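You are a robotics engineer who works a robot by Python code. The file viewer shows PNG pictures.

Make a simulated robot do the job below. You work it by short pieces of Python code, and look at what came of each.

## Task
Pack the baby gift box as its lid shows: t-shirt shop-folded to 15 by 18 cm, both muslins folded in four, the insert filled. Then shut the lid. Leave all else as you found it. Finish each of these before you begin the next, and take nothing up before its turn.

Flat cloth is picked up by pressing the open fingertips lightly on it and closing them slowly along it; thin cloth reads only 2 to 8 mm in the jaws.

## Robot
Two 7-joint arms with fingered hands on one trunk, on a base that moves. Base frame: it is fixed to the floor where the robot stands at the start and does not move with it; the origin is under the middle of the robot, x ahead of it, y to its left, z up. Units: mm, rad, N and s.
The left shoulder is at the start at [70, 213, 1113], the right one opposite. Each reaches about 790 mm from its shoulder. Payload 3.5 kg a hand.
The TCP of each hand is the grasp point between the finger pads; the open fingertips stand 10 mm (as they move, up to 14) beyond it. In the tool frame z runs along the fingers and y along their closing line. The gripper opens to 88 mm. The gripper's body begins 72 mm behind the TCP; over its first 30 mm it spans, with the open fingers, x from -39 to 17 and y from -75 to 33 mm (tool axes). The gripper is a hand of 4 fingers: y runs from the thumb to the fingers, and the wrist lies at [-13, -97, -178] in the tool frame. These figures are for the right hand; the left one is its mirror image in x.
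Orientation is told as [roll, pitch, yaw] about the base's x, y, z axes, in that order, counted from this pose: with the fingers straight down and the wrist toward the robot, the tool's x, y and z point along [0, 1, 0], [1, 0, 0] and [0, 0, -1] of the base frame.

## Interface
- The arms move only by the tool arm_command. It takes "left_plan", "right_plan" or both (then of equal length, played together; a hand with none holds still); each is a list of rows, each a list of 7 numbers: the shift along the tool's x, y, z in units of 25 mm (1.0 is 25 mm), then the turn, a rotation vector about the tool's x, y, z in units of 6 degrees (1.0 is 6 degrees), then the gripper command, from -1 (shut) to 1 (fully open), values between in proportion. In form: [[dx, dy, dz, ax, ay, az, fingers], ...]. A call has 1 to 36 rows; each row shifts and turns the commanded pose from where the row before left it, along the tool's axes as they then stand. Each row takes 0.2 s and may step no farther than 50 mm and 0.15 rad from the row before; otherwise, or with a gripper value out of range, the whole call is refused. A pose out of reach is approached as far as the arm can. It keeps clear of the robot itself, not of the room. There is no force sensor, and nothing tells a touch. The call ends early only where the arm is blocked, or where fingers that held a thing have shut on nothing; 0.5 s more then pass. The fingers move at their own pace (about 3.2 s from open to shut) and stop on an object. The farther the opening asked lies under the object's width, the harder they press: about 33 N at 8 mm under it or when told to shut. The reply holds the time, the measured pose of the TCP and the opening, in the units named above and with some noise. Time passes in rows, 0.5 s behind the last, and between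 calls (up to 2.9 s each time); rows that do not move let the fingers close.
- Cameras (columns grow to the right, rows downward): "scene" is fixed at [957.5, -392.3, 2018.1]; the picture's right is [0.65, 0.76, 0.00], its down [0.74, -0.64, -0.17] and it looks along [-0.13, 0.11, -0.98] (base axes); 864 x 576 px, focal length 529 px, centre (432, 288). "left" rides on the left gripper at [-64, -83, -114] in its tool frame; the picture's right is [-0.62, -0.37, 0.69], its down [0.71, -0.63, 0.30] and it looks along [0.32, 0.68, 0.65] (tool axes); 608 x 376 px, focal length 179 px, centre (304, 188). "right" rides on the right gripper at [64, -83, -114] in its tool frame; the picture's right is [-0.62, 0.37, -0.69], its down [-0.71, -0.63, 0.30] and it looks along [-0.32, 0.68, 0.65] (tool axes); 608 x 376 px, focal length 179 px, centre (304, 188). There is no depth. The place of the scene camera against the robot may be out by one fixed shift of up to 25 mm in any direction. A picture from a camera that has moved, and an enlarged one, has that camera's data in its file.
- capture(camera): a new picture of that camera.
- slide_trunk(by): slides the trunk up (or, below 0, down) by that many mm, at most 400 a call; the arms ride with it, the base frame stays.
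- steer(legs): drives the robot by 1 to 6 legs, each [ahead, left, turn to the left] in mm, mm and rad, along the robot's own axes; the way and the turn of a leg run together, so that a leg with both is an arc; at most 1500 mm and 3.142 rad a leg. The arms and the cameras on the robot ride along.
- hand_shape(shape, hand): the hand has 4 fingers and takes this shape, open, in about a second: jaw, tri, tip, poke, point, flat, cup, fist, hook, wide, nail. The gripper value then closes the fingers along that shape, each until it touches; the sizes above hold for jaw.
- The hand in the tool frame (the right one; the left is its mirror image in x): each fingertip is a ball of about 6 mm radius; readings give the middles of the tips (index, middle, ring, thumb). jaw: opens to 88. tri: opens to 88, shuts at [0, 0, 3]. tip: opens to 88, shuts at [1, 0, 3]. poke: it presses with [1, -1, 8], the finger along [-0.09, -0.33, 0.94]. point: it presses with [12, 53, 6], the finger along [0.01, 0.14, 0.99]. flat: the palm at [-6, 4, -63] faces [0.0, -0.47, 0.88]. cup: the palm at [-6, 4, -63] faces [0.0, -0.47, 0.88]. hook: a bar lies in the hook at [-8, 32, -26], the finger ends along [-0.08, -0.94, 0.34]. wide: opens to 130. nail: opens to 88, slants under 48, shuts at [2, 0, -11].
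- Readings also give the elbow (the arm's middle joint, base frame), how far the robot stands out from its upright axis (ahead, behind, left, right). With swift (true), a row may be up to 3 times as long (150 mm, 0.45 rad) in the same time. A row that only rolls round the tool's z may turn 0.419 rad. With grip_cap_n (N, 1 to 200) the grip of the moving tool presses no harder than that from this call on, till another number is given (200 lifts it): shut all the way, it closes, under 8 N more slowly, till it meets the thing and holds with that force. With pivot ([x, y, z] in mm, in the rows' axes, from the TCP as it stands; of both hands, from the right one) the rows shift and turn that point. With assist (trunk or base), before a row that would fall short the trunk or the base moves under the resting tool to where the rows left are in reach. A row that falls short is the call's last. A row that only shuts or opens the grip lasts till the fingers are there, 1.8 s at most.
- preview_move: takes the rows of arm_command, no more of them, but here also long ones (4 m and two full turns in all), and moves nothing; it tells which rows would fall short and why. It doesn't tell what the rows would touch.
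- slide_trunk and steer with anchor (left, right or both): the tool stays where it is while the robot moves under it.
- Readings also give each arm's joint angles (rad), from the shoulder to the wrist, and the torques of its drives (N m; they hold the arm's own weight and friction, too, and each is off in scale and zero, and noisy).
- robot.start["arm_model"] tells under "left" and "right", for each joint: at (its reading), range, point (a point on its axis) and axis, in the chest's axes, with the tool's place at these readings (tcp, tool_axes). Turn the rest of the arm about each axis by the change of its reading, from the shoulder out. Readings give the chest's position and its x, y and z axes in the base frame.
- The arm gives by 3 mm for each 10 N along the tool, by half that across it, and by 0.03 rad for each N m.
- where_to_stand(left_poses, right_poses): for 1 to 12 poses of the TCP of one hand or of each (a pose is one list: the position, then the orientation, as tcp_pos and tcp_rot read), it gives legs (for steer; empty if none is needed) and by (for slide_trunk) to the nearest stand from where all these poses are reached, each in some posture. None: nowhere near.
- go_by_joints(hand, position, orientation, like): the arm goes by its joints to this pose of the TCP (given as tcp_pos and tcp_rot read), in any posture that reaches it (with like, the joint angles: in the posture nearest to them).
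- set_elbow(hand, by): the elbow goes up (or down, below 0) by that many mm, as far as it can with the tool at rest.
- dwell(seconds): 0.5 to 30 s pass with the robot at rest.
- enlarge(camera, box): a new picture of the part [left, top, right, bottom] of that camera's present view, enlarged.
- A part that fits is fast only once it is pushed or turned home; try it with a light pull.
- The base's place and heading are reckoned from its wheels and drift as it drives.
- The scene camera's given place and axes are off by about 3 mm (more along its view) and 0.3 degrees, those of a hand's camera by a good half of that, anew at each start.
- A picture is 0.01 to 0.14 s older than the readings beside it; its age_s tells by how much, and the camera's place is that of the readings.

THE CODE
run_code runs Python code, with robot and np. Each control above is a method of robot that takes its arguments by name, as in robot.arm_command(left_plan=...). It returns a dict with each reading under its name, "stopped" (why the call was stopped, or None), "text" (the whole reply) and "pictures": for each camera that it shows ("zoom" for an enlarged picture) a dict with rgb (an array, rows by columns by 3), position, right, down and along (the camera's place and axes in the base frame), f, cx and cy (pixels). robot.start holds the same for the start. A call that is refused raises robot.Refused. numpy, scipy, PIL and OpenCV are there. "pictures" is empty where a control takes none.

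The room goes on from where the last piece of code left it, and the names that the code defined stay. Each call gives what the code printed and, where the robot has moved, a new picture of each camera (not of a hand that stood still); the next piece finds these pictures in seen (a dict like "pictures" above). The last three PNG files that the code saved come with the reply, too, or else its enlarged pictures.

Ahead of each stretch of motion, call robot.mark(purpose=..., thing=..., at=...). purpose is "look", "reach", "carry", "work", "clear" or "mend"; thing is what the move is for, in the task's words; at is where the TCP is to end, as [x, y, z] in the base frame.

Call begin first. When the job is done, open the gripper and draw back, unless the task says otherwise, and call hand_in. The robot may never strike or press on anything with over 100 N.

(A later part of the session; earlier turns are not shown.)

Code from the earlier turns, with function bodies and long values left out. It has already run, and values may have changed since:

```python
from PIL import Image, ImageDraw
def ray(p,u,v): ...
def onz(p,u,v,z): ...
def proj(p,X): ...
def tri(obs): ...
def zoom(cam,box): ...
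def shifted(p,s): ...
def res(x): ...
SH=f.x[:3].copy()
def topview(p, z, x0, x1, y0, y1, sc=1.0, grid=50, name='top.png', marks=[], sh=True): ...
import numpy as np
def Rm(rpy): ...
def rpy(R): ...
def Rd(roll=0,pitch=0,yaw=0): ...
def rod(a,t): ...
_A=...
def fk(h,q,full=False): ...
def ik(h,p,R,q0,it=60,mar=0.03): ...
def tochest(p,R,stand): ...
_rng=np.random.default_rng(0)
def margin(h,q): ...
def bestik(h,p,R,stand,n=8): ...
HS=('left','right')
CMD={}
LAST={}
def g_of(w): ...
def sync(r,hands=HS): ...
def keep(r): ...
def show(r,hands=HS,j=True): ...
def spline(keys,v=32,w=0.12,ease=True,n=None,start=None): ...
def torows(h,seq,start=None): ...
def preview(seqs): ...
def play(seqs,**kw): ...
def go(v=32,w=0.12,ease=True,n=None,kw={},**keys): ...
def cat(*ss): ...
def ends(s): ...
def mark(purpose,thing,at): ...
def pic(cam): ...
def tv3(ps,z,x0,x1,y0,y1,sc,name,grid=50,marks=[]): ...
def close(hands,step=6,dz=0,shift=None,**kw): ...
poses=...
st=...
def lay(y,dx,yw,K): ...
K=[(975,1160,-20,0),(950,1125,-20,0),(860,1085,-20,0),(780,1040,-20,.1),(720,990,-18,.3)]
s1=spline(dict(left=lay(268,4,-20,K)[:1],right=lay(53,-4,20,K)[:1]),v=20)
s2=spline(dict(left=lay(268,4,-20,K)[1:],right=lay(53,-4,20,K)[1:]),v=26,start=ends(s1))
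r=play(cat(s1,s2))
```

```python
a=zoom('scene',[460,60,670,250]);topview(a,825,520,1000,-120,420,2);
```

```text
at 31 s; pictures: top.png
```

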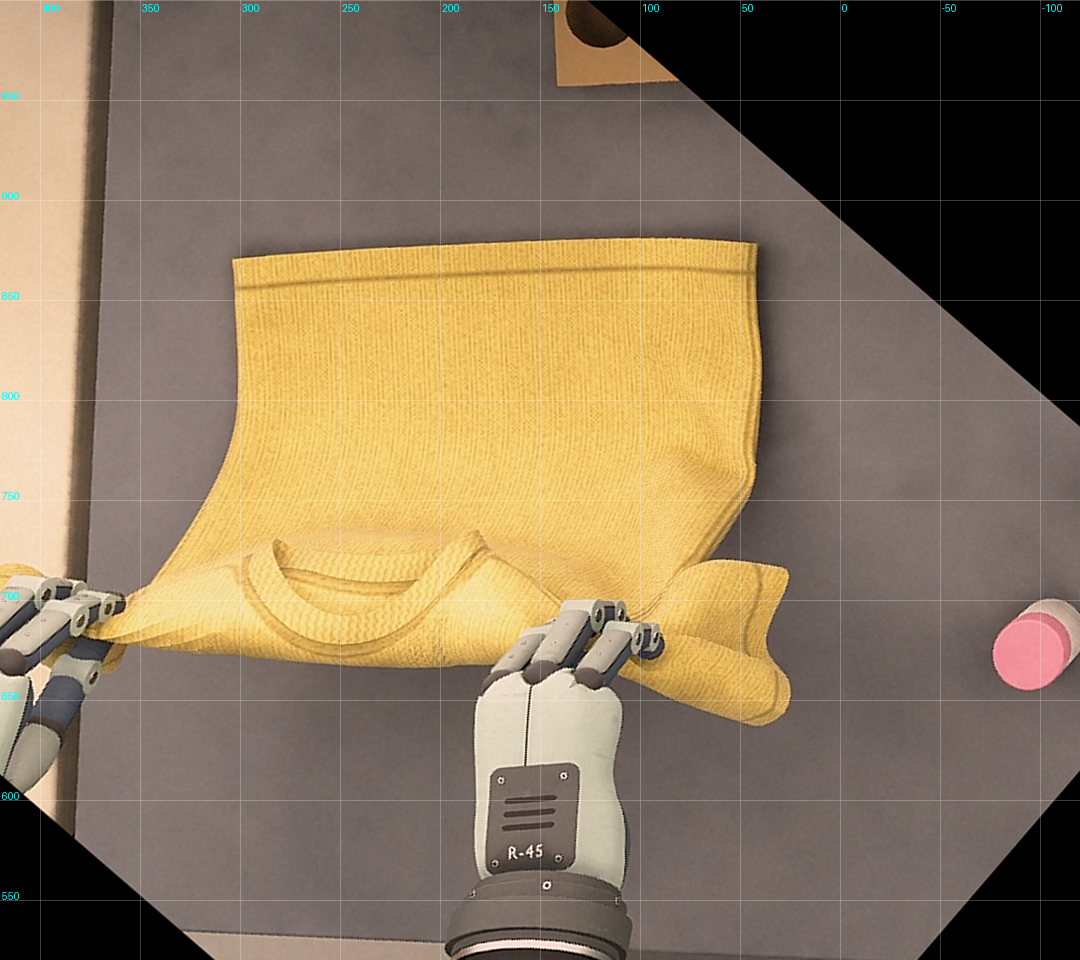

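```python
K=[(665,940,-17,.7),(620,898,-15,1),(595,872,-15,1.15)]
s=spline(dict(left=lay(268,1,-22,K),right=lay(53,-1,22,K)),v=22)
pv=preview(s)
if 'every row' in pv['text']:
    mark('work','t-shirt',[596,268,872])
    r=play(s);show(r)
    mark('clear','t-shirt',[596,268,872])
    r=play({h:[(*CMD[h],g_of(40))] for h in HS});show(r)
```

```text
preview 10 rows: every row is in reach
left fingertips at the last pose, as now bent (base frame): [[603.0, 259.0, 871.0], [606.0, 273.0, 871.0], [607.0, 289.0, 873.0], [593.0, 268.0, 872.0]]
right fingertips at the last pose, as now bent (base frame): [[600.0, 64.0, 871.0], [605.0, 49.0, 871.0], [603.0, 34.0, 872.0], [590.0, 55.0, 872.0]]
t 33.5 stopped None base [246.8, 151.2, -0.001] chest z 1213.4
  left [596.4 270.  872.3] [  0.1 -15.  -27.4] w 3.6 err [0.4 2.  0.3] 0.1
     q [ 1.4   0.81  0.44  2.46 -1.09  0.92 -2.3 ] tq [ 6.89 -0.06  2.52  3.47 -0.73 -0.42 -0.28] elb [522.9, 568.1, 1151.9]
  right [593.5  54.6 872.6] [ -0.1 -14.9  23.2] w 0.9 err [-0.5  1.6  0.6] 0.2
     q [ 1.86 -0.17  0.35  2.46  0.67  1.47  0.35] tq [9.85 0.76 1.07 1.91 0.34 0.42 0.09] elb [602.1, -5.0, 1269.1]
t 35.5 stopped None base [246.8, 151.2, -0.001] chest z 1213.2
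  left [595.2 269.4 871.8] [  0.  -15.  -27.4] w 39.9 err [-0.8  1.4 -0.2] 0.1
     q [ 1.39  0.81  0.45  2.46 -1.1   0.92 -2.31] tq [ 6.79 -0.35  2.84  3.86 -0.81 -0.32 -0.29] elb [523.0, 567.8, 1150.0]
  right [593.5  54.6 872.8] [  0.  -14.9  23.2] w 39.8 err [-0.5  1.6  0.8] 0.1
     q [ 1.86 -0.17  0.35  2.46  0.68  1.47  0.36] tq [9.75 1.42 1.18 2.15 0.23 0.5  0.05] elb [602.1, -5.0, 1270.0]
at 36 s; pictures: scene, right, left
```

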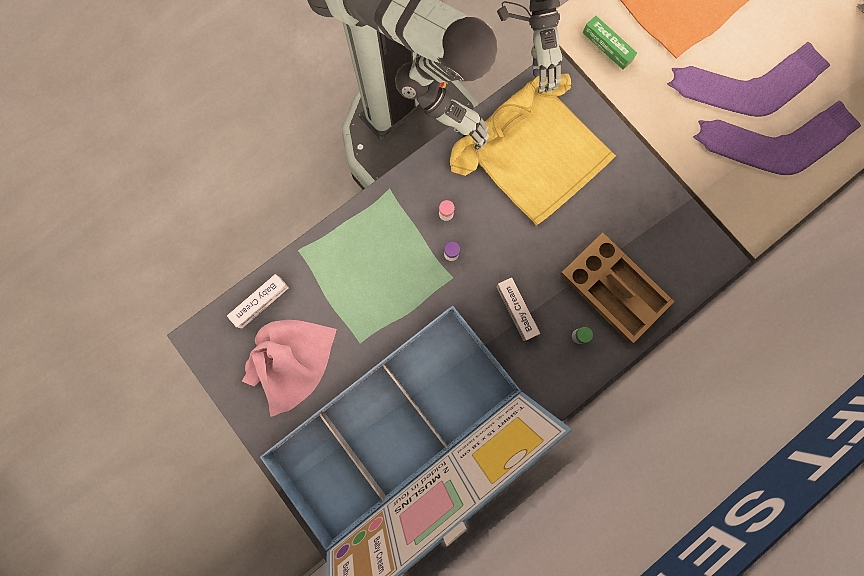

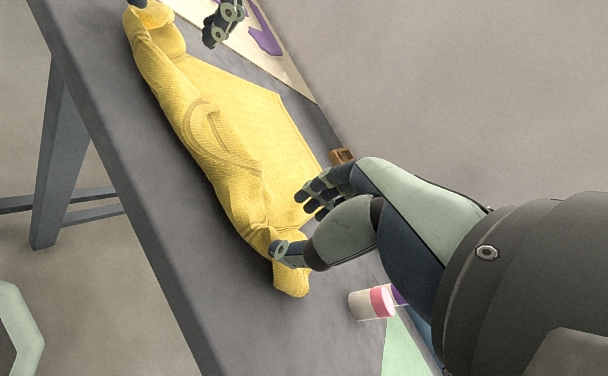

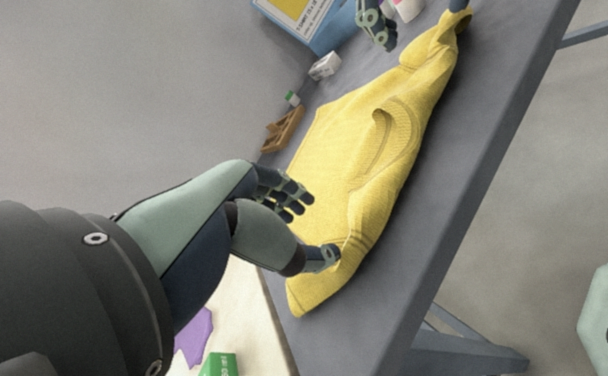

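```python
a=zoom('scene',[435,50,635,235]);topview(a,828,500,900,-100,420,2.2);
b=zoom('right',[100,0,400,310]);c=zoom('left',[270,0,500,330])
Image.fromarray(np.vstack([b['rgb'],c['rgb']])).resize((912,1128),Image.BICUBIC).save('lr.png')
```

```text
at 36 s; pictures: top.png, lr.png
```

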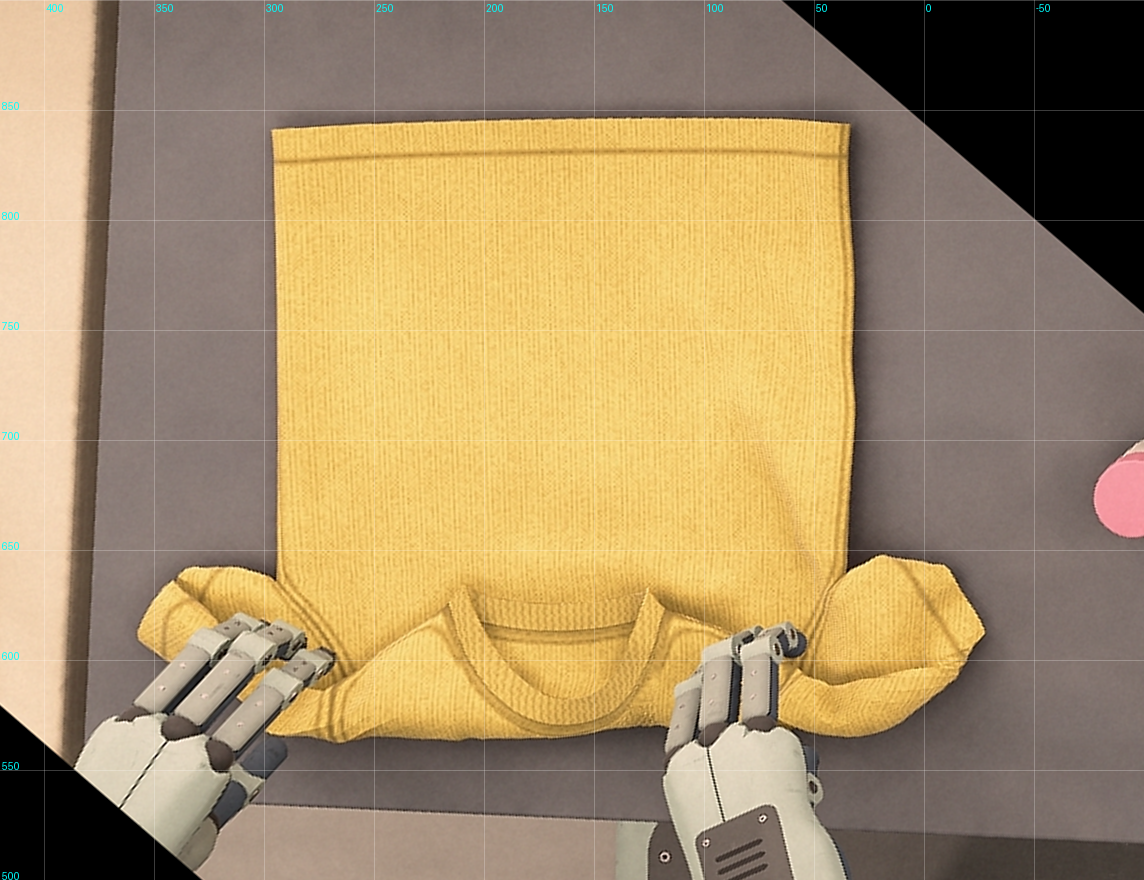

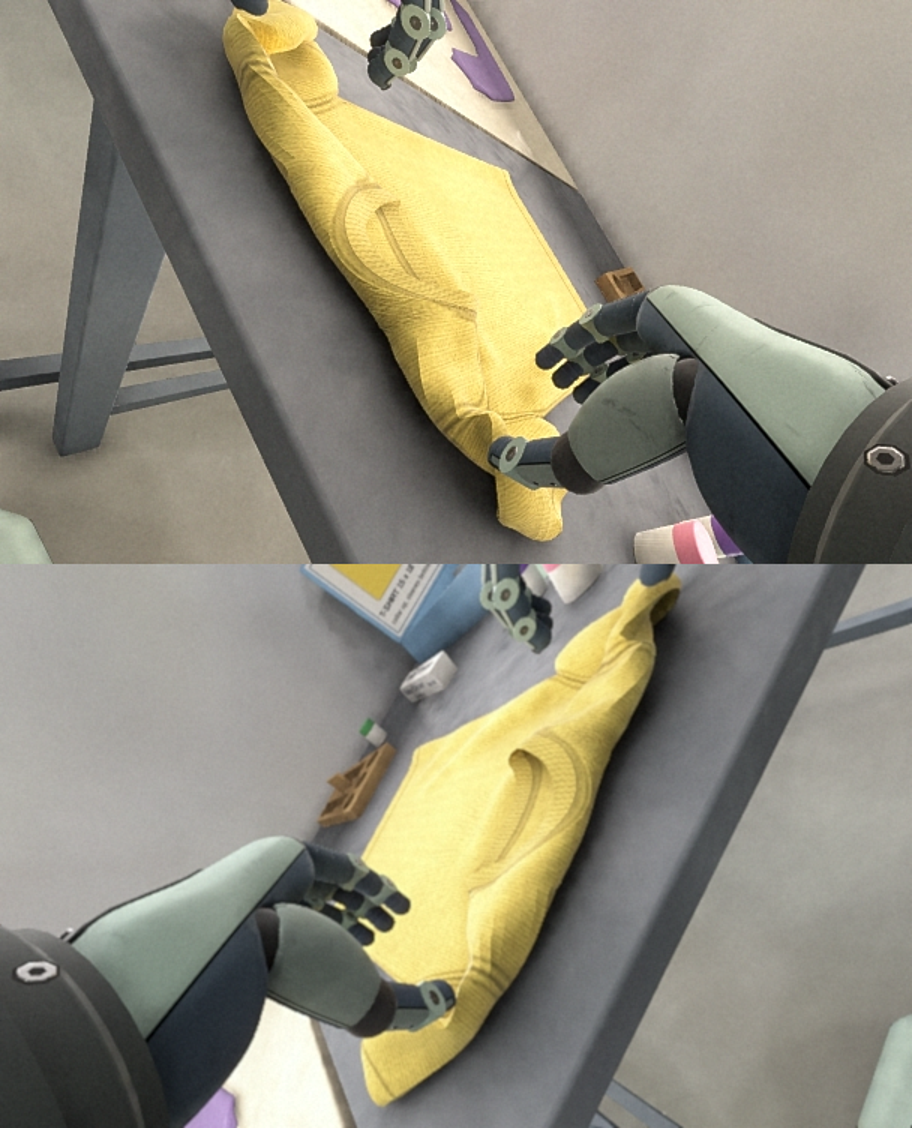

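```python
b=zoom('right',[175,85,295,205]);c=zoom('left',[325,85,445,205]);a2=zoom('scene',[480,80,560,150])
```

```text
at 36 s; pictures: 056_zoom.png, 057_zoom.png, 058_zoom.png
```

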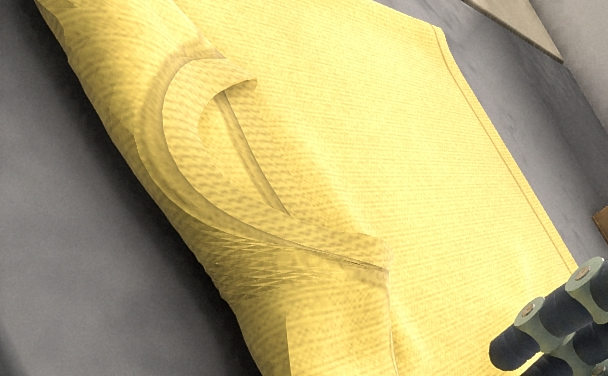

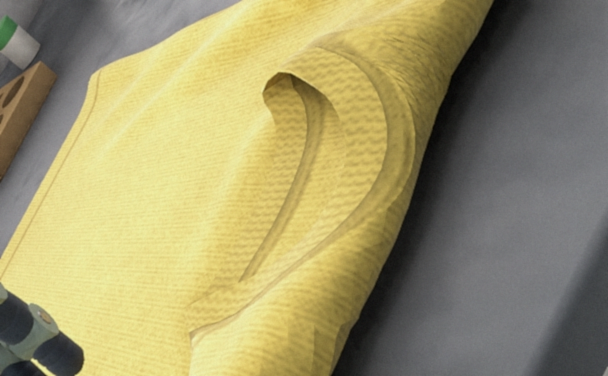

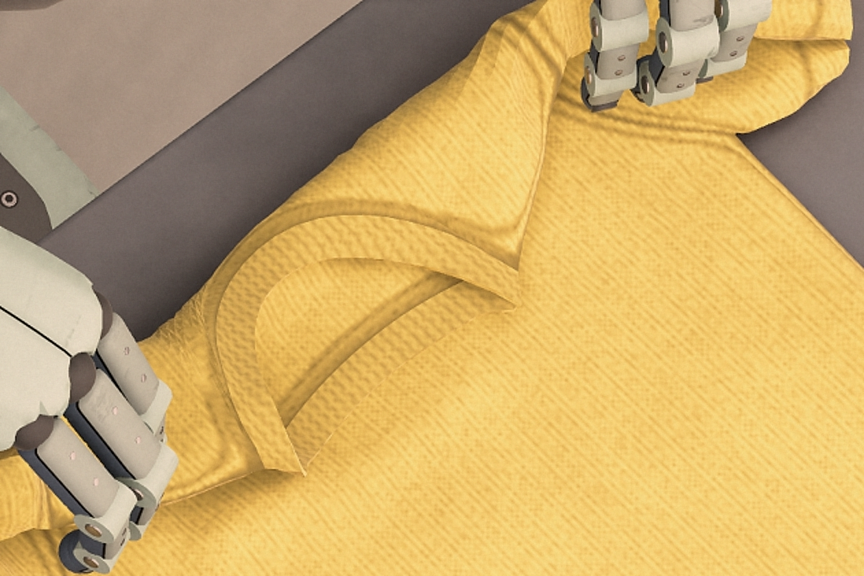

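```python
A=shifted(a2,SH)
print('L tip',tri([(A,515,305),(b,256,80),(c,186,309)]),tri([(b,256,80),(c,186,309)]))
print('L base',tri([(A,518,270),(b,224,56),(c,190,334)]),tri([(b,224,56),(c,190,334)]))
print('R tip',tri([(A,304,473),(b,381,240),(c,275,74)]),tri([(b,381,240),(c,275,74)]))
print('R base',tri([(A,266,468),(b,388,270),(c,309,46)]),tri([(b,388,270),(c,309,46)]))
print('hemL',tri([(b,441,28),(shifted(a,SH),*proj(shifted(a,SH),[841,296,828]))]))
print('hemR',tri([(c,91,76),(shifted(a,SH),*proj(shifted(a,SH),[843,34,828]))]))
```

```text
L tip (array([635.2, 210.8, 826. ]), array([2.9, 3. , 3.5])) (array([641.1, 212.7, 822.4]), array([1.3, 1.3]))
L base (array([627.1, 219.9, 825.1]), array([3.1, 2.5, 3.4])) (array([632.4, 222.2, 821.9]), array([1., 1.]))
R tip (array([633. , 122.8, 842.1]), array([3.8, 5. , 2.8])) (array([626.4, 125.6, 846.9]), array([1.3, 1.3]))
R base (array([625. , 112.8, 842.6]), array([2.4, 3.6, 4.2])) (array([619.8, 114.1, 846. ]), array([2.9, 2.9]))
hemL (array([841.8, 292.5, 832.2]), array([1., 1.]))
hemR (array([847.3,  41. , 829. ]), array([8.2, 8.2]))
at 36 s; pictures: none, as the robot has not moved
```

```python
G40=g_of(40)
s=spline(dict(left=[([640,255,905],Rd(0,-10,-28),G40),([780,185,890],Rd(0,0,-28)),([812,168,850],Rd(0,0,-28))],
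              right=[([600,70,895],Rd(0,-10,40),G40),([612,108,890],Rd(0,0,80)),([615,120,872],Rd(0,0,90))]),v=30)
s2=spline(dict(left=[([812,168,828],None)],right=[([615,120,838],None)]),start=ends(s))
s3=spline(dict(left=[([840,168,828],None),([868,168,828],None),([888,168,828],None)],right=[([605,120,875],Rd(0,-10,90)),([575,120,880],Rd(0,-22,90)),([560,120,850],Rd(0,-30,90))]),start=ends(s2))
pv=preview(cat(s,s2,s3))
```

```text
preview 20 rows: right hand would fall short: row 3, 4, 5, 6, 7, 8, 9, 10, 11, 12, 14, 16, 18, 19, 20 (row 3: joint 2, 4, 5 at its end (1 is at the shoulder); short by 11.0 mm and 0.122 rad; another posture of the arm reaches the last pose; with assist the robot looks for a place from which the rows are in reach)
left fingertips at the last pose, as now bent (base frame): [[908.0, 152.0, 825.0], [914.0, 165.0, 826.0], [921.0, 177.0, 829.0], [863.0, 182.0, 827.0]]
right fingertips at the last pose, as now bent (base frame): [[554.0, 146.0, 861.0], [569.0, 146.0, 861.0], [582.0, 144.0, 864.0], [559.0, 100.0, 835.0]]
at 36 s; pictures: scene
```

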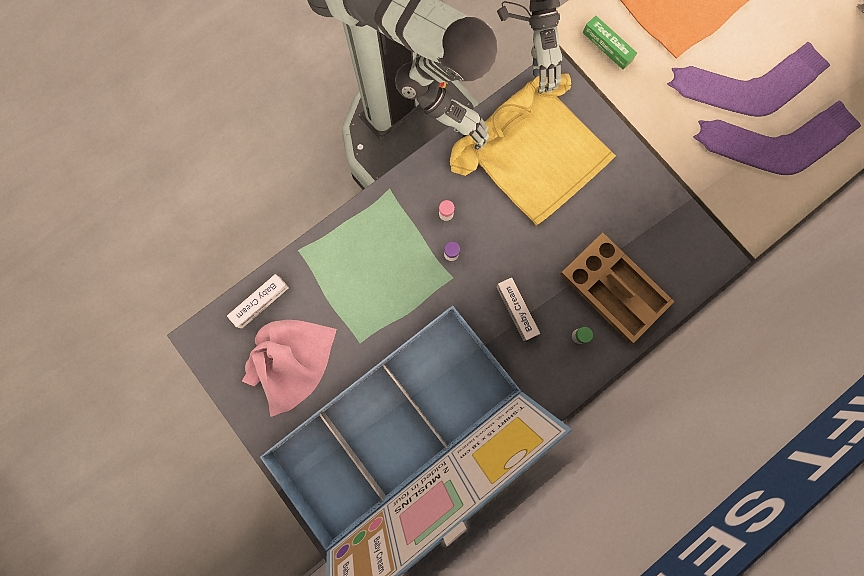

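```python
def stand_now():
    c=LAST['chest position'];return (c[0],c[1],LAST['robot x, y, heading'][2],c[2])
def family(h,p,R,stand=None,n=60,pr=True):
    stand=stand or stand_now();pc,Rc=tochest(p,R,stand);rg=_A[h]['rg'];out=[]
    for k in range(n):
        q,ep,er=ik(h,pc,Rc,rg[:,0]+(rg[:,1]-rg[:,0])*(0.1+0.8*_rng.random(7)),mar=0.01)
        if ep<1 and er<0.01:
            e=fk(h,q,True)[2][3]
            if not any(np.abs(q-o[1]).max()<0.35 for o in out): out.append((margin(h,q),q,e))
    out.sort(key=lambda o:o[1][0])
    if pr:
        for m,q,e in out: print('   ',round(m,2),q,e.round())
    return out
for p,R in [CMD['right'],([615,120,838],Rd(0,0,90)),([560,120,850],Rd(0,-30,90)),([690,345,830],Rd(0,0,80))]:
    print(p,np.degrees(rpy(R)).round());family('right',p,R)
```

```text
[594.  53. 872.] [ -0. -15.  23.]
    0.06 [-0.21  0.73  2.42  2.46 -0.28  1.   -2.77] [  41. -394. -231.]
    0.06 [ 0.24  0.93  1.84  2.45 -0.65  1.01 -2.7 ] [ 122. -432. -190.]
    0.06 [ 0.62  0.95  1.37  2.45 -0.89  1.01 -2.65] [ 176. -434. -161.]
    0.07 [ 1.02  0.83  0.85  2.45 -1.2   1.03 -2.61] [ 242. -414. -127.]
    0.01 [1.58 0.2  0.71 2.44 1.46 1.5  0.56] [ 360. -253.  -16.]
    0.06 [ 1.84 -0.18  0.35  2.45  0.79  1.48  0.47] [ 353. -150.   51.]
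    0.01 [ 1.91 -0.39  0.18  2.46  0.42  1.47  0.4 ] [332. -94.  64.]
    0.01 [ 2.81  2.56 -0.52  2.46 -0.09  1.   -2.8 ] [   8. -363. -247.]
[615, 120, 838] [ 0.  0. 90.]
    0.19 [ 0.7   0.55  2.23  1.86  1.28  0.29 -2.27] [ 250. -348. -189.]
    0.6 [ 1.14  0.68  1.58  1.91  0.83  0.11 -2.1 ] [ 293. -375. -102.]
    0.57 [ 1.47  0.62  1.11  1.94  0.49  0.03 -1.96] [ 320. -362.  -37.]
    0.56 [ 1.73  0.44  0.7   1.95  0.13 -0.   -1.8 ] [ 342. -321.   23.]
    0.01 [ 1.92 -0.39 -0.23  1.9  -0.97  0.16 -1.32] [ 336. -106.   69.]
    0.45 [ 1.93  0.05  0.21  1.94 -0.43  0.02 -1.55] [ 353. -220.   77.]
[560, 120, 850] [ -0. -30.  90.]
    0.48 [ 0.48  0.92  2.07  2.    0.61 -0.21 -2.52] [ 173. -431. -169.]
    0.5 [ 0.89  0.97  1.5   2.01  0.26 -0.25 -2.41] [ 213. -440. -120.]
    0.5 [ 1.26  0.9   0.97  2.02 -0.07 -0.26 -2.29] [ 255. -427.  -76.]
    0.51 [ 1.49  0.73  0.57  2.01 -0.4  -0.24 -2.18] [ 295. -397.  -41.]
    0.05 [ 1.61 -0.   -0.25  1.91 -1.42  0.04 -1.87] [ 363. -218.  -16.]
    0.54 [ 1.63  0.39  0.14  1.97 -0.9  -0.15 -2.01] [ 343. -320.  -10.]
[690, 345, 830] [ 0.  0. 80.]
    0.02 [ 0.68 -0.3   2.55  0.97  1.    0.87 -2.81] [ 261. -109. -199.]
    0.23 [ 0.94 -0.17  2.04  0.99  0.98  0.46 -2.36] [ 306. -137. -158.]
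    0.28 [ 1.15 -0.13  1.63  1.05  0.82  0.18 -2.02] [ 332. -146. -116.]
    0.22 [ 1.44 -0.18  1.08  1.14  0.45 -0.07 -1.54] [ 349. -132.  -49.]
    0.07 [ 1.64 -0.33  0.67  1.18  0.07 -0.15 -1.14] [341. -98.  -4.]
at 36 s; pictures: none, as the robot has not moved
```

```python
def mk(v1,v2):
    s=spline(dict(left=[([640,255,905],Rd(0,-10,-28),G40),([780,185,890],Rd(0,0,-28)),([812,168,850],Rd(0,0,-28))],
              right=[(v1[0],Rd(*v1[1]),G40),(v2[0],Rd(*v2[1])),([615,120,872],Rd(0,0,90))]),v=30)
    s2=spline(dict(left=[([812,168,828],None)],right=[([615,120,838],None)]),start=ends(s))
    s3=spline(dict(left=[([840,168,828],None),([868,168,828],None),([888,168,828],None)],right=[([605,120,875],Rd(0,-10,90)),([575,120,880],Rd(0,-22,90)),([560,120,850],Rd(0,-30,90))]),start=ends(s2))
    return s,s2,s3
for v1,v2 in [(([625,80,885],(0,-5,30)),([635,115,885],(0,0,70))),(([635,90,885],(0,0,28)),([645,120,885],(0,0,70))),(([650,90,885],(0,0,28)),([665,120,885],(0,0,70)))]:
    s,s2,s3=mk(v1,v2);r_=robot.preview_move(**{h+'_plan':torows(h,x) for h,x in cat(s,s2,s3).items()});print(r_['text'].split('\n')[0])
```

```text
right hand would fall short: row 1, 2, 3, 5, 6, 7, 8, 9, 10, 11, 12, 14, 15, 19, 20, 21 (row 1: joint 2 at its end (1 is at the shoulder); short by 4.0 mm and 0.017 rad; another posture of the arm reaches the last pose; with assist the robot looks for a place from which the rows are in reach)
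right hand would fall short: row 1, 2, 3, 5, 6, 7, 8, 9, 10, 11, 12, 14, 15, 19, 20, 21 (row 1: joint 2 at its end (1 is at the shoulder); short by 5.0 mm and 0.017 rad; another posture of the arm reaches the last pose; with assist the robot looks for a place from which the rows are in reach)
right hand would fall short: row 1, 2, 3, 4, 5, 6, 7, 8, 9, 10, 12, 14, 15, 19, 20, 21 (row 1: joint 2 at its end (1 is at the shoulder); short by 7.0 mm and 0.017 rad; another posture of the arm reaches the last pose; with assist the robot looks for a place from which the rows are in reach)
at 36 s; pictures: scene
```

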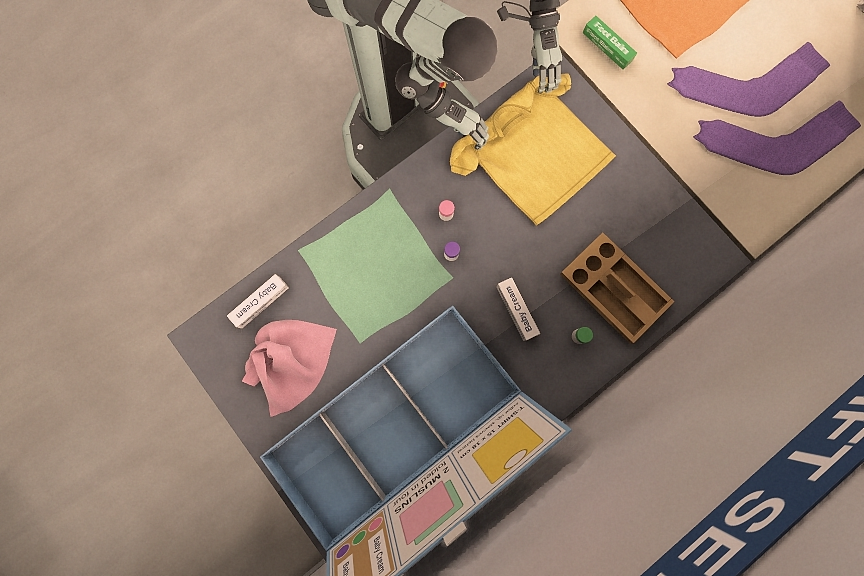

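```python
def tobase(p,stand=None):
    x,y,th,z=stand or stand_now();return np.asarray(p)@rod(np.array([0,0,1.]),th).T+np.array([x,y,z])
def jpath(h,p,R,like,q0=None):
    q0=np.array(LAST[h+'_joint angles']) if q0 is None else q0
    q1,ep,er=ik(h,*tochest(p,R,stand_now()),like);print('q1',q1,ep,er)
    for t in np.linspace(0,1,9):
        pp,RR,P,_=fk(h,q0+(q1-q0)*t,True);print('  ',tobase(pp).round(),np.degrees(rpy(RR)).round(),'elbow',tobase(P[3]).round())
    return q1
q1=jpath('right',[615,120,880],Rd(0,0,90),[1.6,0.53,0.9,1.94,0.3,0.0,-1.9])
```

```text
q1 [ 1.72  0.58  0.93  2.04  0.38 -0.02 -1.8 ] 0.021698543678199636 2.7559753128465233e-05
   [592.  57. 875.] [ -0. -15.  24.] elbow [ 602.   -1. 1271.]
   [590.  53. 852.] [-6. -8. 26.] elbow [ 607.  -26. 1268.]
   [584.  53. 836.] [-10.   0.  31.] elbow [ 609.  -52. 1264.]
   [579.  60. 826.] [-10.   7.  37.] elbow [ 610.  -77. 1260.]
   [576.  71. 823.] [-8. 13. 45.] elbow [ 608. -103. 1255.]
   [577.  85. 828.] [-4. 15. 56.] elbow [ 603. -129. 1251.]
   [584.  99. 839.] [ 0. 13. 68.] elbow [ 597. -154. 1246.]
   [597. 111. 857.] [ 2.  8. 79.] elbow [ 588. -178. 1241.]
   [615. 120. 880.] [-0. -0. 90.] elbow [ 576. -202. 1236.]
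at 36 s; pictures: none, as the robot has not moved
```

```python
for v1,v2 in [(([620,35,890],(0,-15,45)),([625,80,890],(0,-8,80))),(([630,50,890],(0,-20,50)),([630,90,890],(0,-15,85))),(([640,40,900],(0,-15,40)),([640,80,895],(0,-10,80))),(([610,50,885],(0,-20,55)),([615,85,885],(0,-15,90)))]:
    s,s2,s3=mk(v1,v2);r_=robot.preview_move(**{h+'_plan':torows(h,x) for h,x in cat(s,s2,s3).items()});print(len(s['left']),r_['text'].split('\n')[0])
```

```text
12 right hand would fall short: row 3, 4, 5, 6, 7, 8, 9, 10, 11, 12, 14, 17, 18, 19, 20 (row 3: joint 2, 5 at its end (1 is at the shoulder); short by 7.0 mm and 0.052 rad; another posture of the arm reaches the last pose; with assist the robot looks for a place from which the rows are in reach)
13 right hand would fall short: row 3, 4, 5, 6, 7, 8, 9, 10, 11, 12, 13, 15, 17, 18, 19, 20, 21 (row 3: joint 2, 5 at its end (1 is at the shoulder); short by 4.0 mm and 0.035 rad; another posture of the arm reaches the last pose; with assist the robot looks for a place from which the rows are in reach)
12 right hand would fall short: row 2, 3, 4, 5, 6, 7, 8, 9, 10, 11, 12, 14, 18, 19, 20 (row 2: joint 2, 5 at its end (1 is at the shoulder); short by 12.0 mm and 0.052 rad; another posture of the arm reaches the last pose; with assist the robot looks for a place from which the rows are in reach)
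14 right hand would fall short: row 5, 6, 7, 8, 9, 10, 11, 12, 13, 14, 16, 17, 18, 19, 20, 21, 22 (row 5: joint 2, 5, 6 at its end (1 is at the shoulder); short by 3.0 mm and 0.052 rad; another posture of the arm reaches the last pose; with assist the robot looks for a place from which the rows are in reach)
at 36 s; pictures: scene
```

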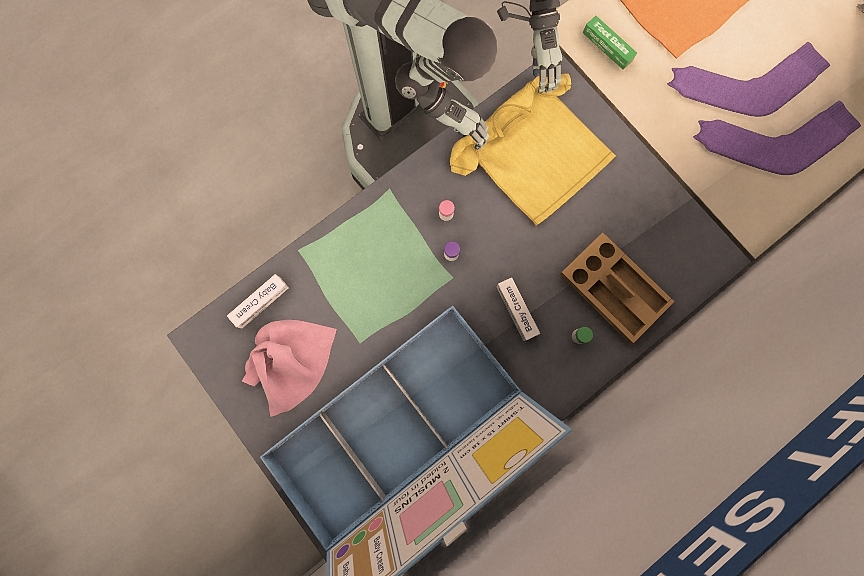

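```python
s=spline(dict(left=[([640,255,905],Rd(0,-10,-28),G40),([780,185,890],Rd(0,0,-28)),([812,168,850],Rd(0,0,-28))],
              right=[([600,53,892],None,G40),([612,53,920],None),([618,53,930],Rd(0,-15,26))]),v=30)
pv=preview(s)
if 'every row' in pv['text']:
    mark('mend','t-shirt',[812,168,850]);r=play(s);show(r)
    q1=jpath('right',[615,120,900],Rd(0,0,90),[1.6,0.53,0.9,1.94,0.3,0.0,-1.9])
```

```text
preview 11 rows: right hand would fall short: row 5, 7, 9 (row 5: joint 4 at its end (1 is at the shoulder); short by 6.0 mm and 0.0 rad; the last pose is in reach with the trunk moved by 50.0 mm; with assist the robot looks for a place from which the rows are in reach)
left fingertips at the last pose, as now bent (base frame): [[832.0, 152.0, 847.0], [838.0, 165.0, 848.0], [845.0, 177.0, 851.0], [787.0, 182.0, 849.0]]
right fingertips at the last pose, as now bent (base frame): [[638.0, 70.0, 934.0], [645.0, 57.0, 934.0], [650.0, 45.0, 937.0], [594.0, 43.0, 920.0]]
at 36 s; pictures: scene
```

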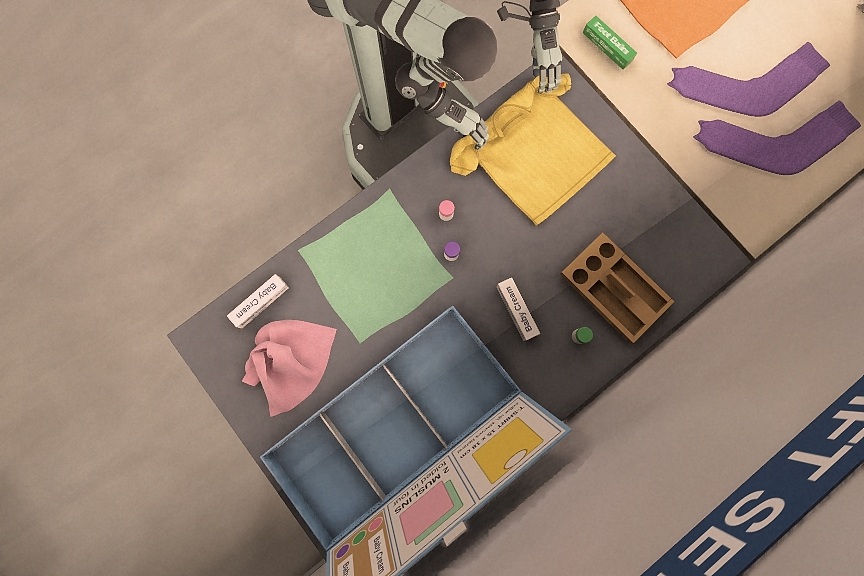

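```python
s=spline(dict(left=[([640,255,905],Rd(0,-10,-28),G40),([780,185,890],Rd(0,0,-28)),([812,168,850],Rd(0,0,-28))],
              right=[([620,53,892],None,G40),([660,53,920],None),([675,53,930],Rd(0,-15,26))]),v=30)
pv=preview(s)
if 'every row' in pv['text']:
    mark('mend','t-shirt',[812,168,850]);r=play(s);show(r)
    q1=jpath('right',[615,120,895],Rd(0,0,90),[1.6,0.53,0.9,1.94,0.3,0.0,-1.9])
```

```text
preview 11 rows: right hand would fall short: row 3, 4, 5, 6, 7, 8, 9, 10, 11 (row 3: the arm would meet the robot's body; short by 13.0 mm and 0.0 rad; another posture of the arm reaches the last pose; with assist the robot looks for a place from which the rows are in reach)
left fingertips at the last pose, as now bent (base frame): [[832.0, 152.0, 847.0], [838.0, 165.0, 848.0], [845.0, 177.0, 851.0], [787.0, 182.0, 849.0]]
right fingertips at the last pose, as now bent (base frame): [[695.0, 70.0, 934.0], [702.0, 57.0, 934.0], [707.0, 45.0, 937.0], [651.0, 43.0, 920.0]]
at 36 s; pictures: scene
```

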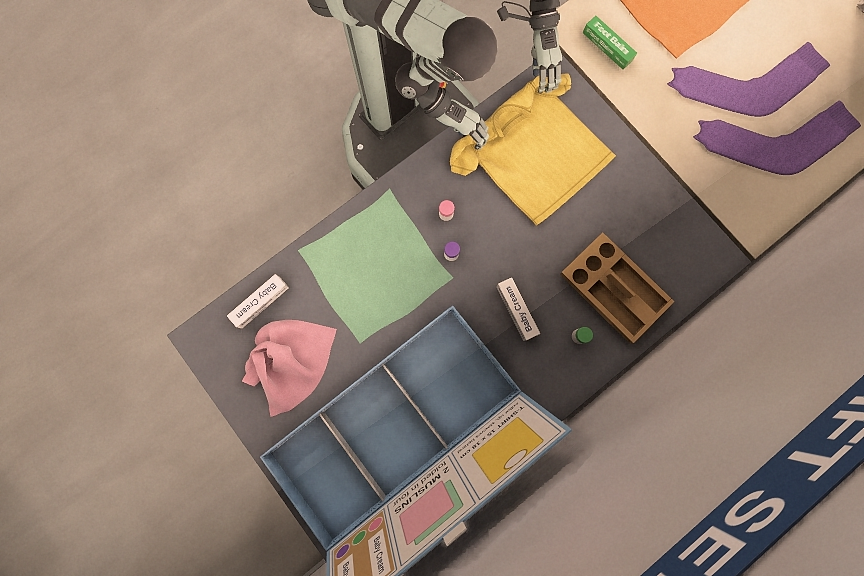

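```python
mark('mend','t-shirt',CMD['right'][0])
r=keep(robot.set_elbow(hand='right',by=-120));show(r);print(r['text'][:200])
for v1,v2 in [(([605,70,890],(0,-10,40)),([615,108,890],(0,0,80))),(([620,50,890],(0,-15,45)),([625,90,890],(0,-8,80)))]:
    s,s2,s3=mk(v1,v2);r_=robot.preview_move(**{h+'_plan':torows(h,x) for h,x in cat(s,s2,s3).items()});print(len(s['left']),r_['text'].split('\n')[0])
```

```text
t 36.9 stopped None base [246.8, 151.2, -0.001] chest z 1213.0
  left [595.  269.1 871.8] [  0.  -15.  -27.4] w 39.9 err [-1.   1.1 -0.2] 0.1
     q [ 1.39  0.81  0.45  2.46 -1.1   0.92 -2.31] tq [ 7.38  0.2   2.62  3.7  -0.71 -0.34 -0.23] elb [523.0, 567.8, 1150.0]
  right [593.9  54.6 872.3] [  0.1 -14.9  23.1] w 39.6 err [-0.1  1.6  0.3] 0.2
     q [1.58 0.24 0.76 2.45 1.41 1.49 0.47] tq [ 9.57  0.74  2.85  2.    0.2   0.56 -0.02] elb [608.2, -115.1, 1194.1]
time: 36.9
left_tcp_pos: [595.0, 269.1, 871.8]
left_tcp_rot: [0.0, -0.262, -0.478]
left_gripper_width: 39.9
left_shape: jaw
left_fingertips: [[-4.9, 26.0, 4.0], [9.1, 27.0, 2.9], [23.2, 25.9, -0.4], [
12 right hand would fall short: row 2, 3, 4, 5, 6, 7, 8, 9, 10, 11, 12, 14, 18, 19, 20 (row 2: joint 2, 5 at its end (1 is at the shoulder); short by 3.0 mm and 0.035 rad; another posture of the arm reaches the last pose; with assist the robot looks for a place from which the rows are in reach)
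12 right hand would fall short: row 3, 4, 5, 6, 7, 8, 9, 10, 11, 12, 14, 18, 19, 20 (row 3: joint 2, 5 at its end (1 is at the shoulder); short by 9.0 mm and 0.087 rad; another posture of the arm reaches the last pose; with assist the robot looks for a place from which the rows are in reach)
at 37 s; pictures: scene
```

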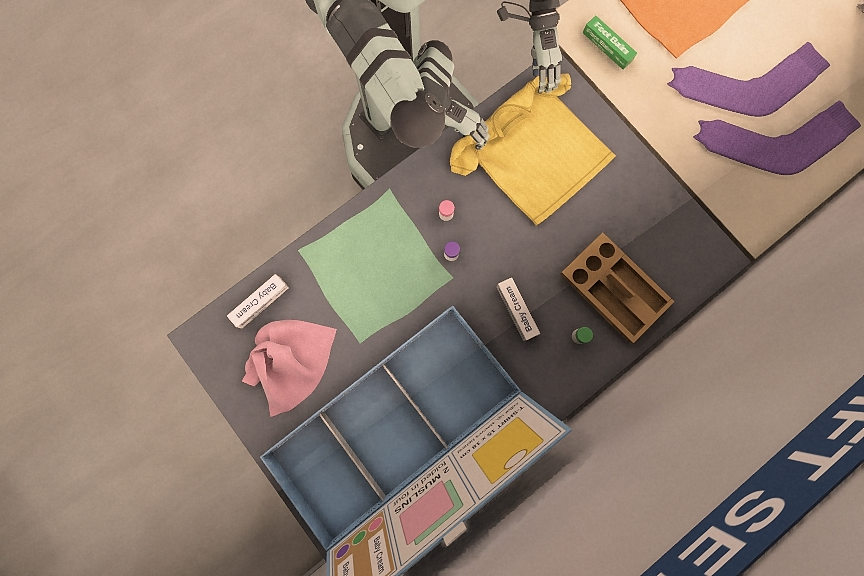

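```python
for v1,v2 in [(([625,55,890],(0,5,22)),([635,90,890],(0,8,60))),(([640,60,890],(0,8,20)),([645,95,890],(0,8,55))),(([615,60,885],(0,12,20)),([625,95,885],(0,10,55))),(([660,50,895],(0,0,20)),([670,90,895],(0,0,55)))]:
    s,s2,s3=mk(v1,v2);r_=robot.preview_move(**{h+'_plan':torows(h,x) for h,x in cat(s,s2,s3).items()});print(len(s['left']),r_['text'].split('\n')[0])
q1=jpath('right',[615,120,900],Rd(0,0,90),[1.6,0.53,0.9,1.94,0.3,0.0,-1.9])
```

```text
15 right hand would fall short: row 2, 3, 4, 5, 6, 7, 8, 9, 10, 12, 13, 15, 16, 17, 21, 22, 23 (row 2: joint 2, 5 at its end (1 is at the shoulder); short by 12.0 mm and 0.087 rad; another posture of the arm reaches the last pose; with assist the robot looks for a place from which the rows are in reach)
16 right hand would fall short: row 1, 2, 3, 4, 5, 6, 7, 8, 9, 10, 12, 13, 14, 15, 17, 18, 21, 22, 23, 24 (row 1: joint 5 at its end (1 is at the shoulder); short by 3.0 mm and 0.017 rad; another posture of the arm reaches the last pose; with assist the robot looks for a place from which the rows are in reach)
16 right hand would fall short: row 2, 3, 4, 5, 6, 7, 8, 9, 10, 12, 13, 14, 15, 17, 18, 21, 22, 23, 24 (row 2: joint 5 at its end (1 is at the shoulder); short by 6.0 mm and 0.087 rad; another posture of the arm reaches the last pose; with assist the robot looks for a place from which the rows are in reach)
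15 right hand would fall short: row 2, 3, 4, 5, 6, 7, 8, 9, 10, 11, 12, 13, 14, 16, 17, 21, 22, 23 (row 2: joint 2, 5 at its end (1 is at the shoulder); short by 31.0 mm and 0.105 rad; another posture of the arm reaches the last pose; with assist the robot looks for a place from which the rows are in reach)
q1 [ 1.77  0.59  0.95  2.07  0.41 -0.04 -1.76] 0.08724675267337068 8.00643905594151e-05
   [593.  57. 874.] [ -0. -15.  23.] elbow [ 609. -112. 1195.]
   [598.  33. 855.] [-9. -8. 24.] elbow [ 607. -124. 1202.]
   [595.  19. 841.] [-14.   1.  26.] elbow [ 604. -136. 1210.]
   [589.  17. 832.] [-15.  10.  30.] elbow [ 600. -148. 1217.]
   [584.  26. 829.] [-12.  16.  38.] elbow [ 596. -160. 1224.]
   [584.  44. 834.] [-6. 19. 49.] elbow [ 591. -172. 1231.]
   [589.  68. 847.] [-0. 17. 63.] elbow [ 586. -183. 1237.]
   [599.  94. 869.] [ 3. 10. 76.] elbow [ 580. -194. 1244.]
   [615. 120. 900.] [-0. -0. 90.] elbow [ 573. -205. 1249.]
at 37 s; pictures: scene
```

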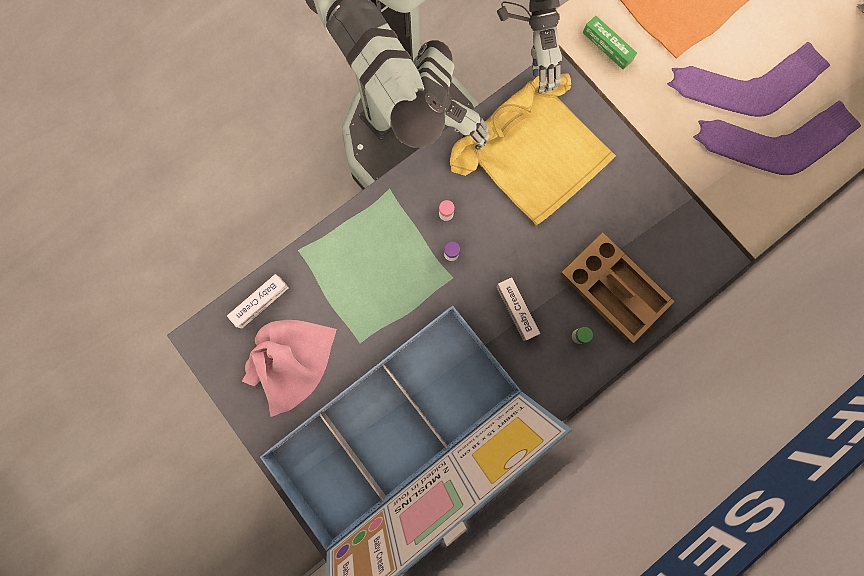

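```python
def jkeys(h,p,R,like,zmin,n=8,q0=None,g=None):
    q0=np.array(LAST[h+'_joint angles']) if q0 is None else q0
    q1,ep,er=ik(h,*tochest(p,R,stand_now()),like);ks=[]
    off=CMD[h][0]-tobase(fk(h,q0)[0]);Rz=rod(np.array([0,0,1.]),stand_now()[2])
    for t in np.linspace(0,1,n+1)[1:]:
        pp,RR=fk(h,q0+(q1-q0)*t);pp=tobase(pp)+off*(1-t);pp[2]=max(pp[2],zmin);ks.append((pp,Rz@RR,g))
    return ks
for like in ([1.6,0.53,0.9,1.94,0.3,0.0,-1.9],[1.93,0.05,0.21,1.94,-0.43,0.02,-1.55]):
    ks=jkeys('right',[615,120,872],Rd(0,0,90),like,872,n=6)
    lk=[([625,262,895],Rd(0,-12,-28)),([670,245,905],Rd(0,-8,-28)),([720,222,905],Rd(0,-4,-28)),([765,195,895],Rd(0,0,-28)),([800,175,875],None),([812,168,850],None)]
    s=spline(dict(left=lk,right=ks),v=30)
    s2=spline(dict(left=[([812,168,828],None)],right=[([615,120,838],None)]),start=ends(s))
    s3=spline(dict(left=[([840,168,828],None),([868,168,828],None),([888,168,828],None)],right=[([605,120,875],Rd(0,-10,90)),([575,120,880],Rd(0,-22,90)),([560,120,850],Rd(0,-30,90))]),start=ends(s2))
    r_=robot.preview_move(**{h+'_plan':torows(h,x) for h,x in cat(s,s2,s3).items()});print(len(s['left']),r_['text'].split('\n')[0])
    if 'every' in r_['text']: break
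```

```text
16 every row is in reach
at 37 s; pictures: scene
```

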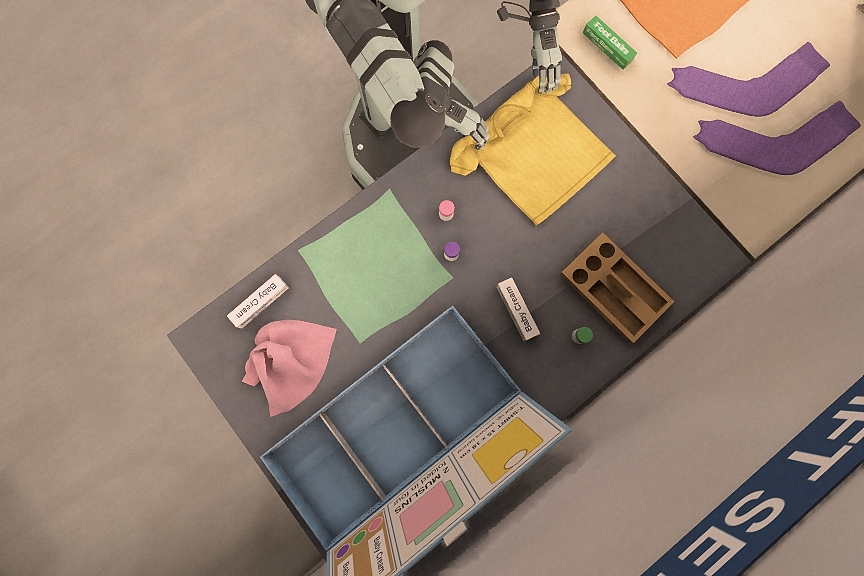

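```python
ks=[(k[0]+np.array([0,0,dz]),k[1]) for k,dz in zip(ks,[6,12,14,14,10,0])]
s=spline(dict(left=lk,right=ks),v=30)
pv=preview(s)
if 'every row' in pv['text']:
    mark('mend','t-shirt',[615,120,872]);r=play(s);show(r)
```

```text
preview 16 rows: every row is in reach
left fingertips at the last pose, as now bent (base frame): [[832.0, 152.0, 847.0], [838.0, 165.0, 848.0], [845.0, 177.0, 851.0], [787.0, 182.0, 849.0]]
right fingertips at the last pose, as now bent (base frame): [[609.0, 147.0, 869.0], [624.0, 147.0, 869.0], [637.0, 147.0, 872.0], [614.0, 94.0, 869.0]]
t 41.3 stopped None base [246.8, 151.2, -0.001] chest z 1213.2
  left [811.1 169.5 850.5] [  0.   -0.2 -28.1] w 39.9 err [-0.9  1.5  0.5] 0.3
     q [ 1.84  0.02  0.5   1.5   0.19  0.24 -0.53] tq [14.81  0.25  2.82 -2.29 -0.58  0.36 -0.31] elb [609.2, 353.7, 1268.0]
  right [614.2 120.8 872.4] [-0.1  0.  90. ] w 39.6 err [-0.8  0.8  0.4] 0.1
     q [ 1.67  0.58  0.98  2.03  0.41  0.02 -1.82] tq [11.69  0.34  5.38  0.7  -0.88 -0.11  0.04] elb [576.0, -206.0, 1223.0]
at 41 s; pictures: scene, right, left
```

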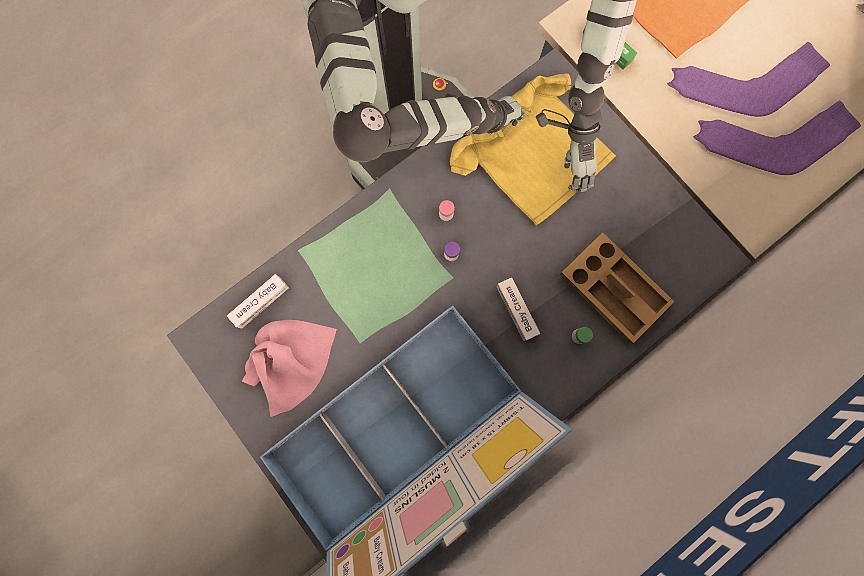

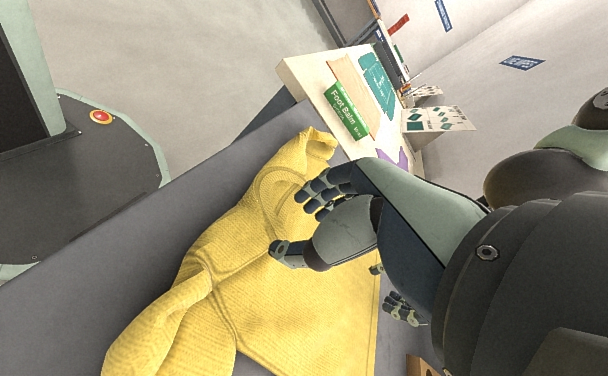

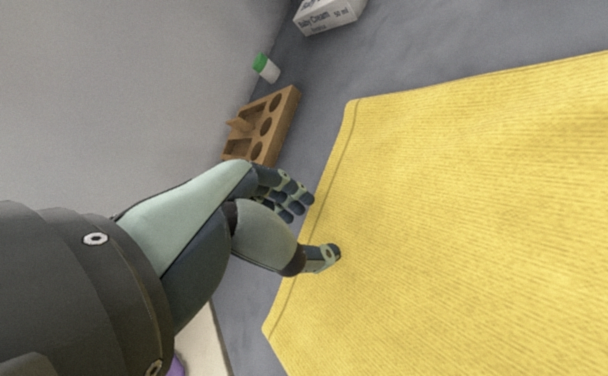

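```python
b=zoom('right',[200,140,380,320])
tv3([(b,False)],842,540,680,30,250,4,'cmp.png',grid=20,marks=[[609,147],[624,147],[637,147],[614,94]])
```

```text
at 41 s; pictures: cmp.png
```

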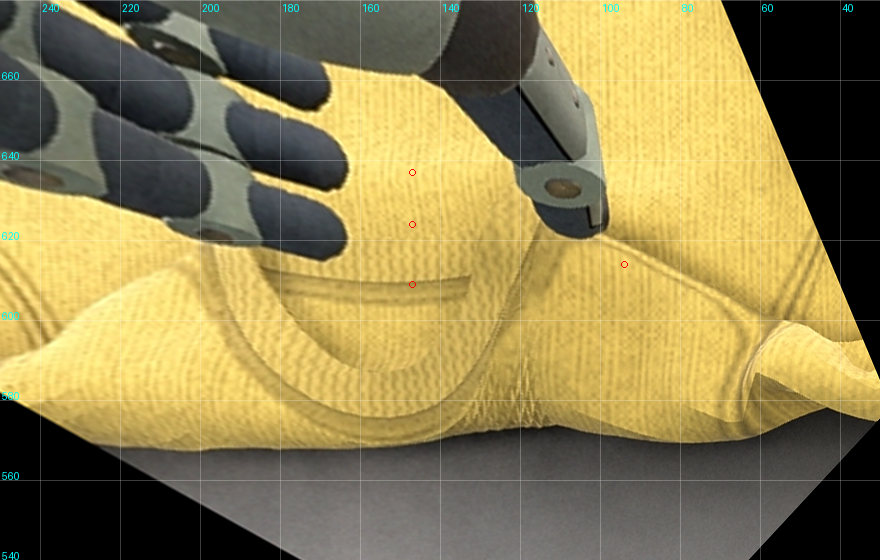

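```python
mark('mend','t-shirt',[619,119,838])
r=go(v=12,left=[([802,168,828],None)],right=[([619,119,838],None)]);show(r)
r=close(['right']);show(r);print(r['right_fingertips'])
b=zoom('right',[200,130,380,310])
```

```text
t 42.6 stopped None base [246.8, 151.2, -0.001] chest z 1213.5
  left [803.2 169.2 831.7] [  0.1  -0.6 -28. ] w 40.0 err [1.2 1.2 3.7] 0.6
     q [ 1.79  0.01  0.49  1.5   0.17  0.29 -0.53] tq [10.45 -1.18  2.23 -0.95 -0.31 -0.37 -0.29] elb [611.0, 352.1, 1254.1]
  right [617.3 120.3 838.1] [-0.1  0.  90. ] w 39.6 err [-1.7  1.3  0.1] 0.1
     q [ 1.59  0.55  0.94  1.95  0.36  0.02 -1.89] tq [11.52 -0.08  5.37  0.79 -0.88 -0.12  0.03] elb [579.9, -198.1, 1201.9]
t 45.7 stopped None base [246.8, 151.2, -0.001] chest z 1213.5
  left [803.1 168.7 831.7] [  0.1  -0.6 -28.1] w 39.9 err [1.1 0.7 3.7] 0.6
     q [ 1.8   0.01  0.49  1.5   0.17  0.29 -0.53] tq [10.69 -0.4   2.14 -1.1  -0.22 -0.31 -0.26] elb [611.1, 351.0, 1254.2]
  right [617.5 120.1 838.4] [-0.1  0.  90. ] w 4.7 err [-1.5  1.1  0.4] 0.1
     q [ 1.59  0.55  0.94  1.95  0.36  0.02 -1.89] tq [11.66 -0.02  5.35  0.8  -0.93 -0.18  0.02] elb [579.9, -198.1, 1201.9]
[[5.1, 7.9, 3.0], [-10.4, 4.9, 0.7], [-23.0, 5.2, 0.0], [0.3, 1.9, -1.6]]
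at 46 s; pictures: scene, right, left, 091_zoom.png
```

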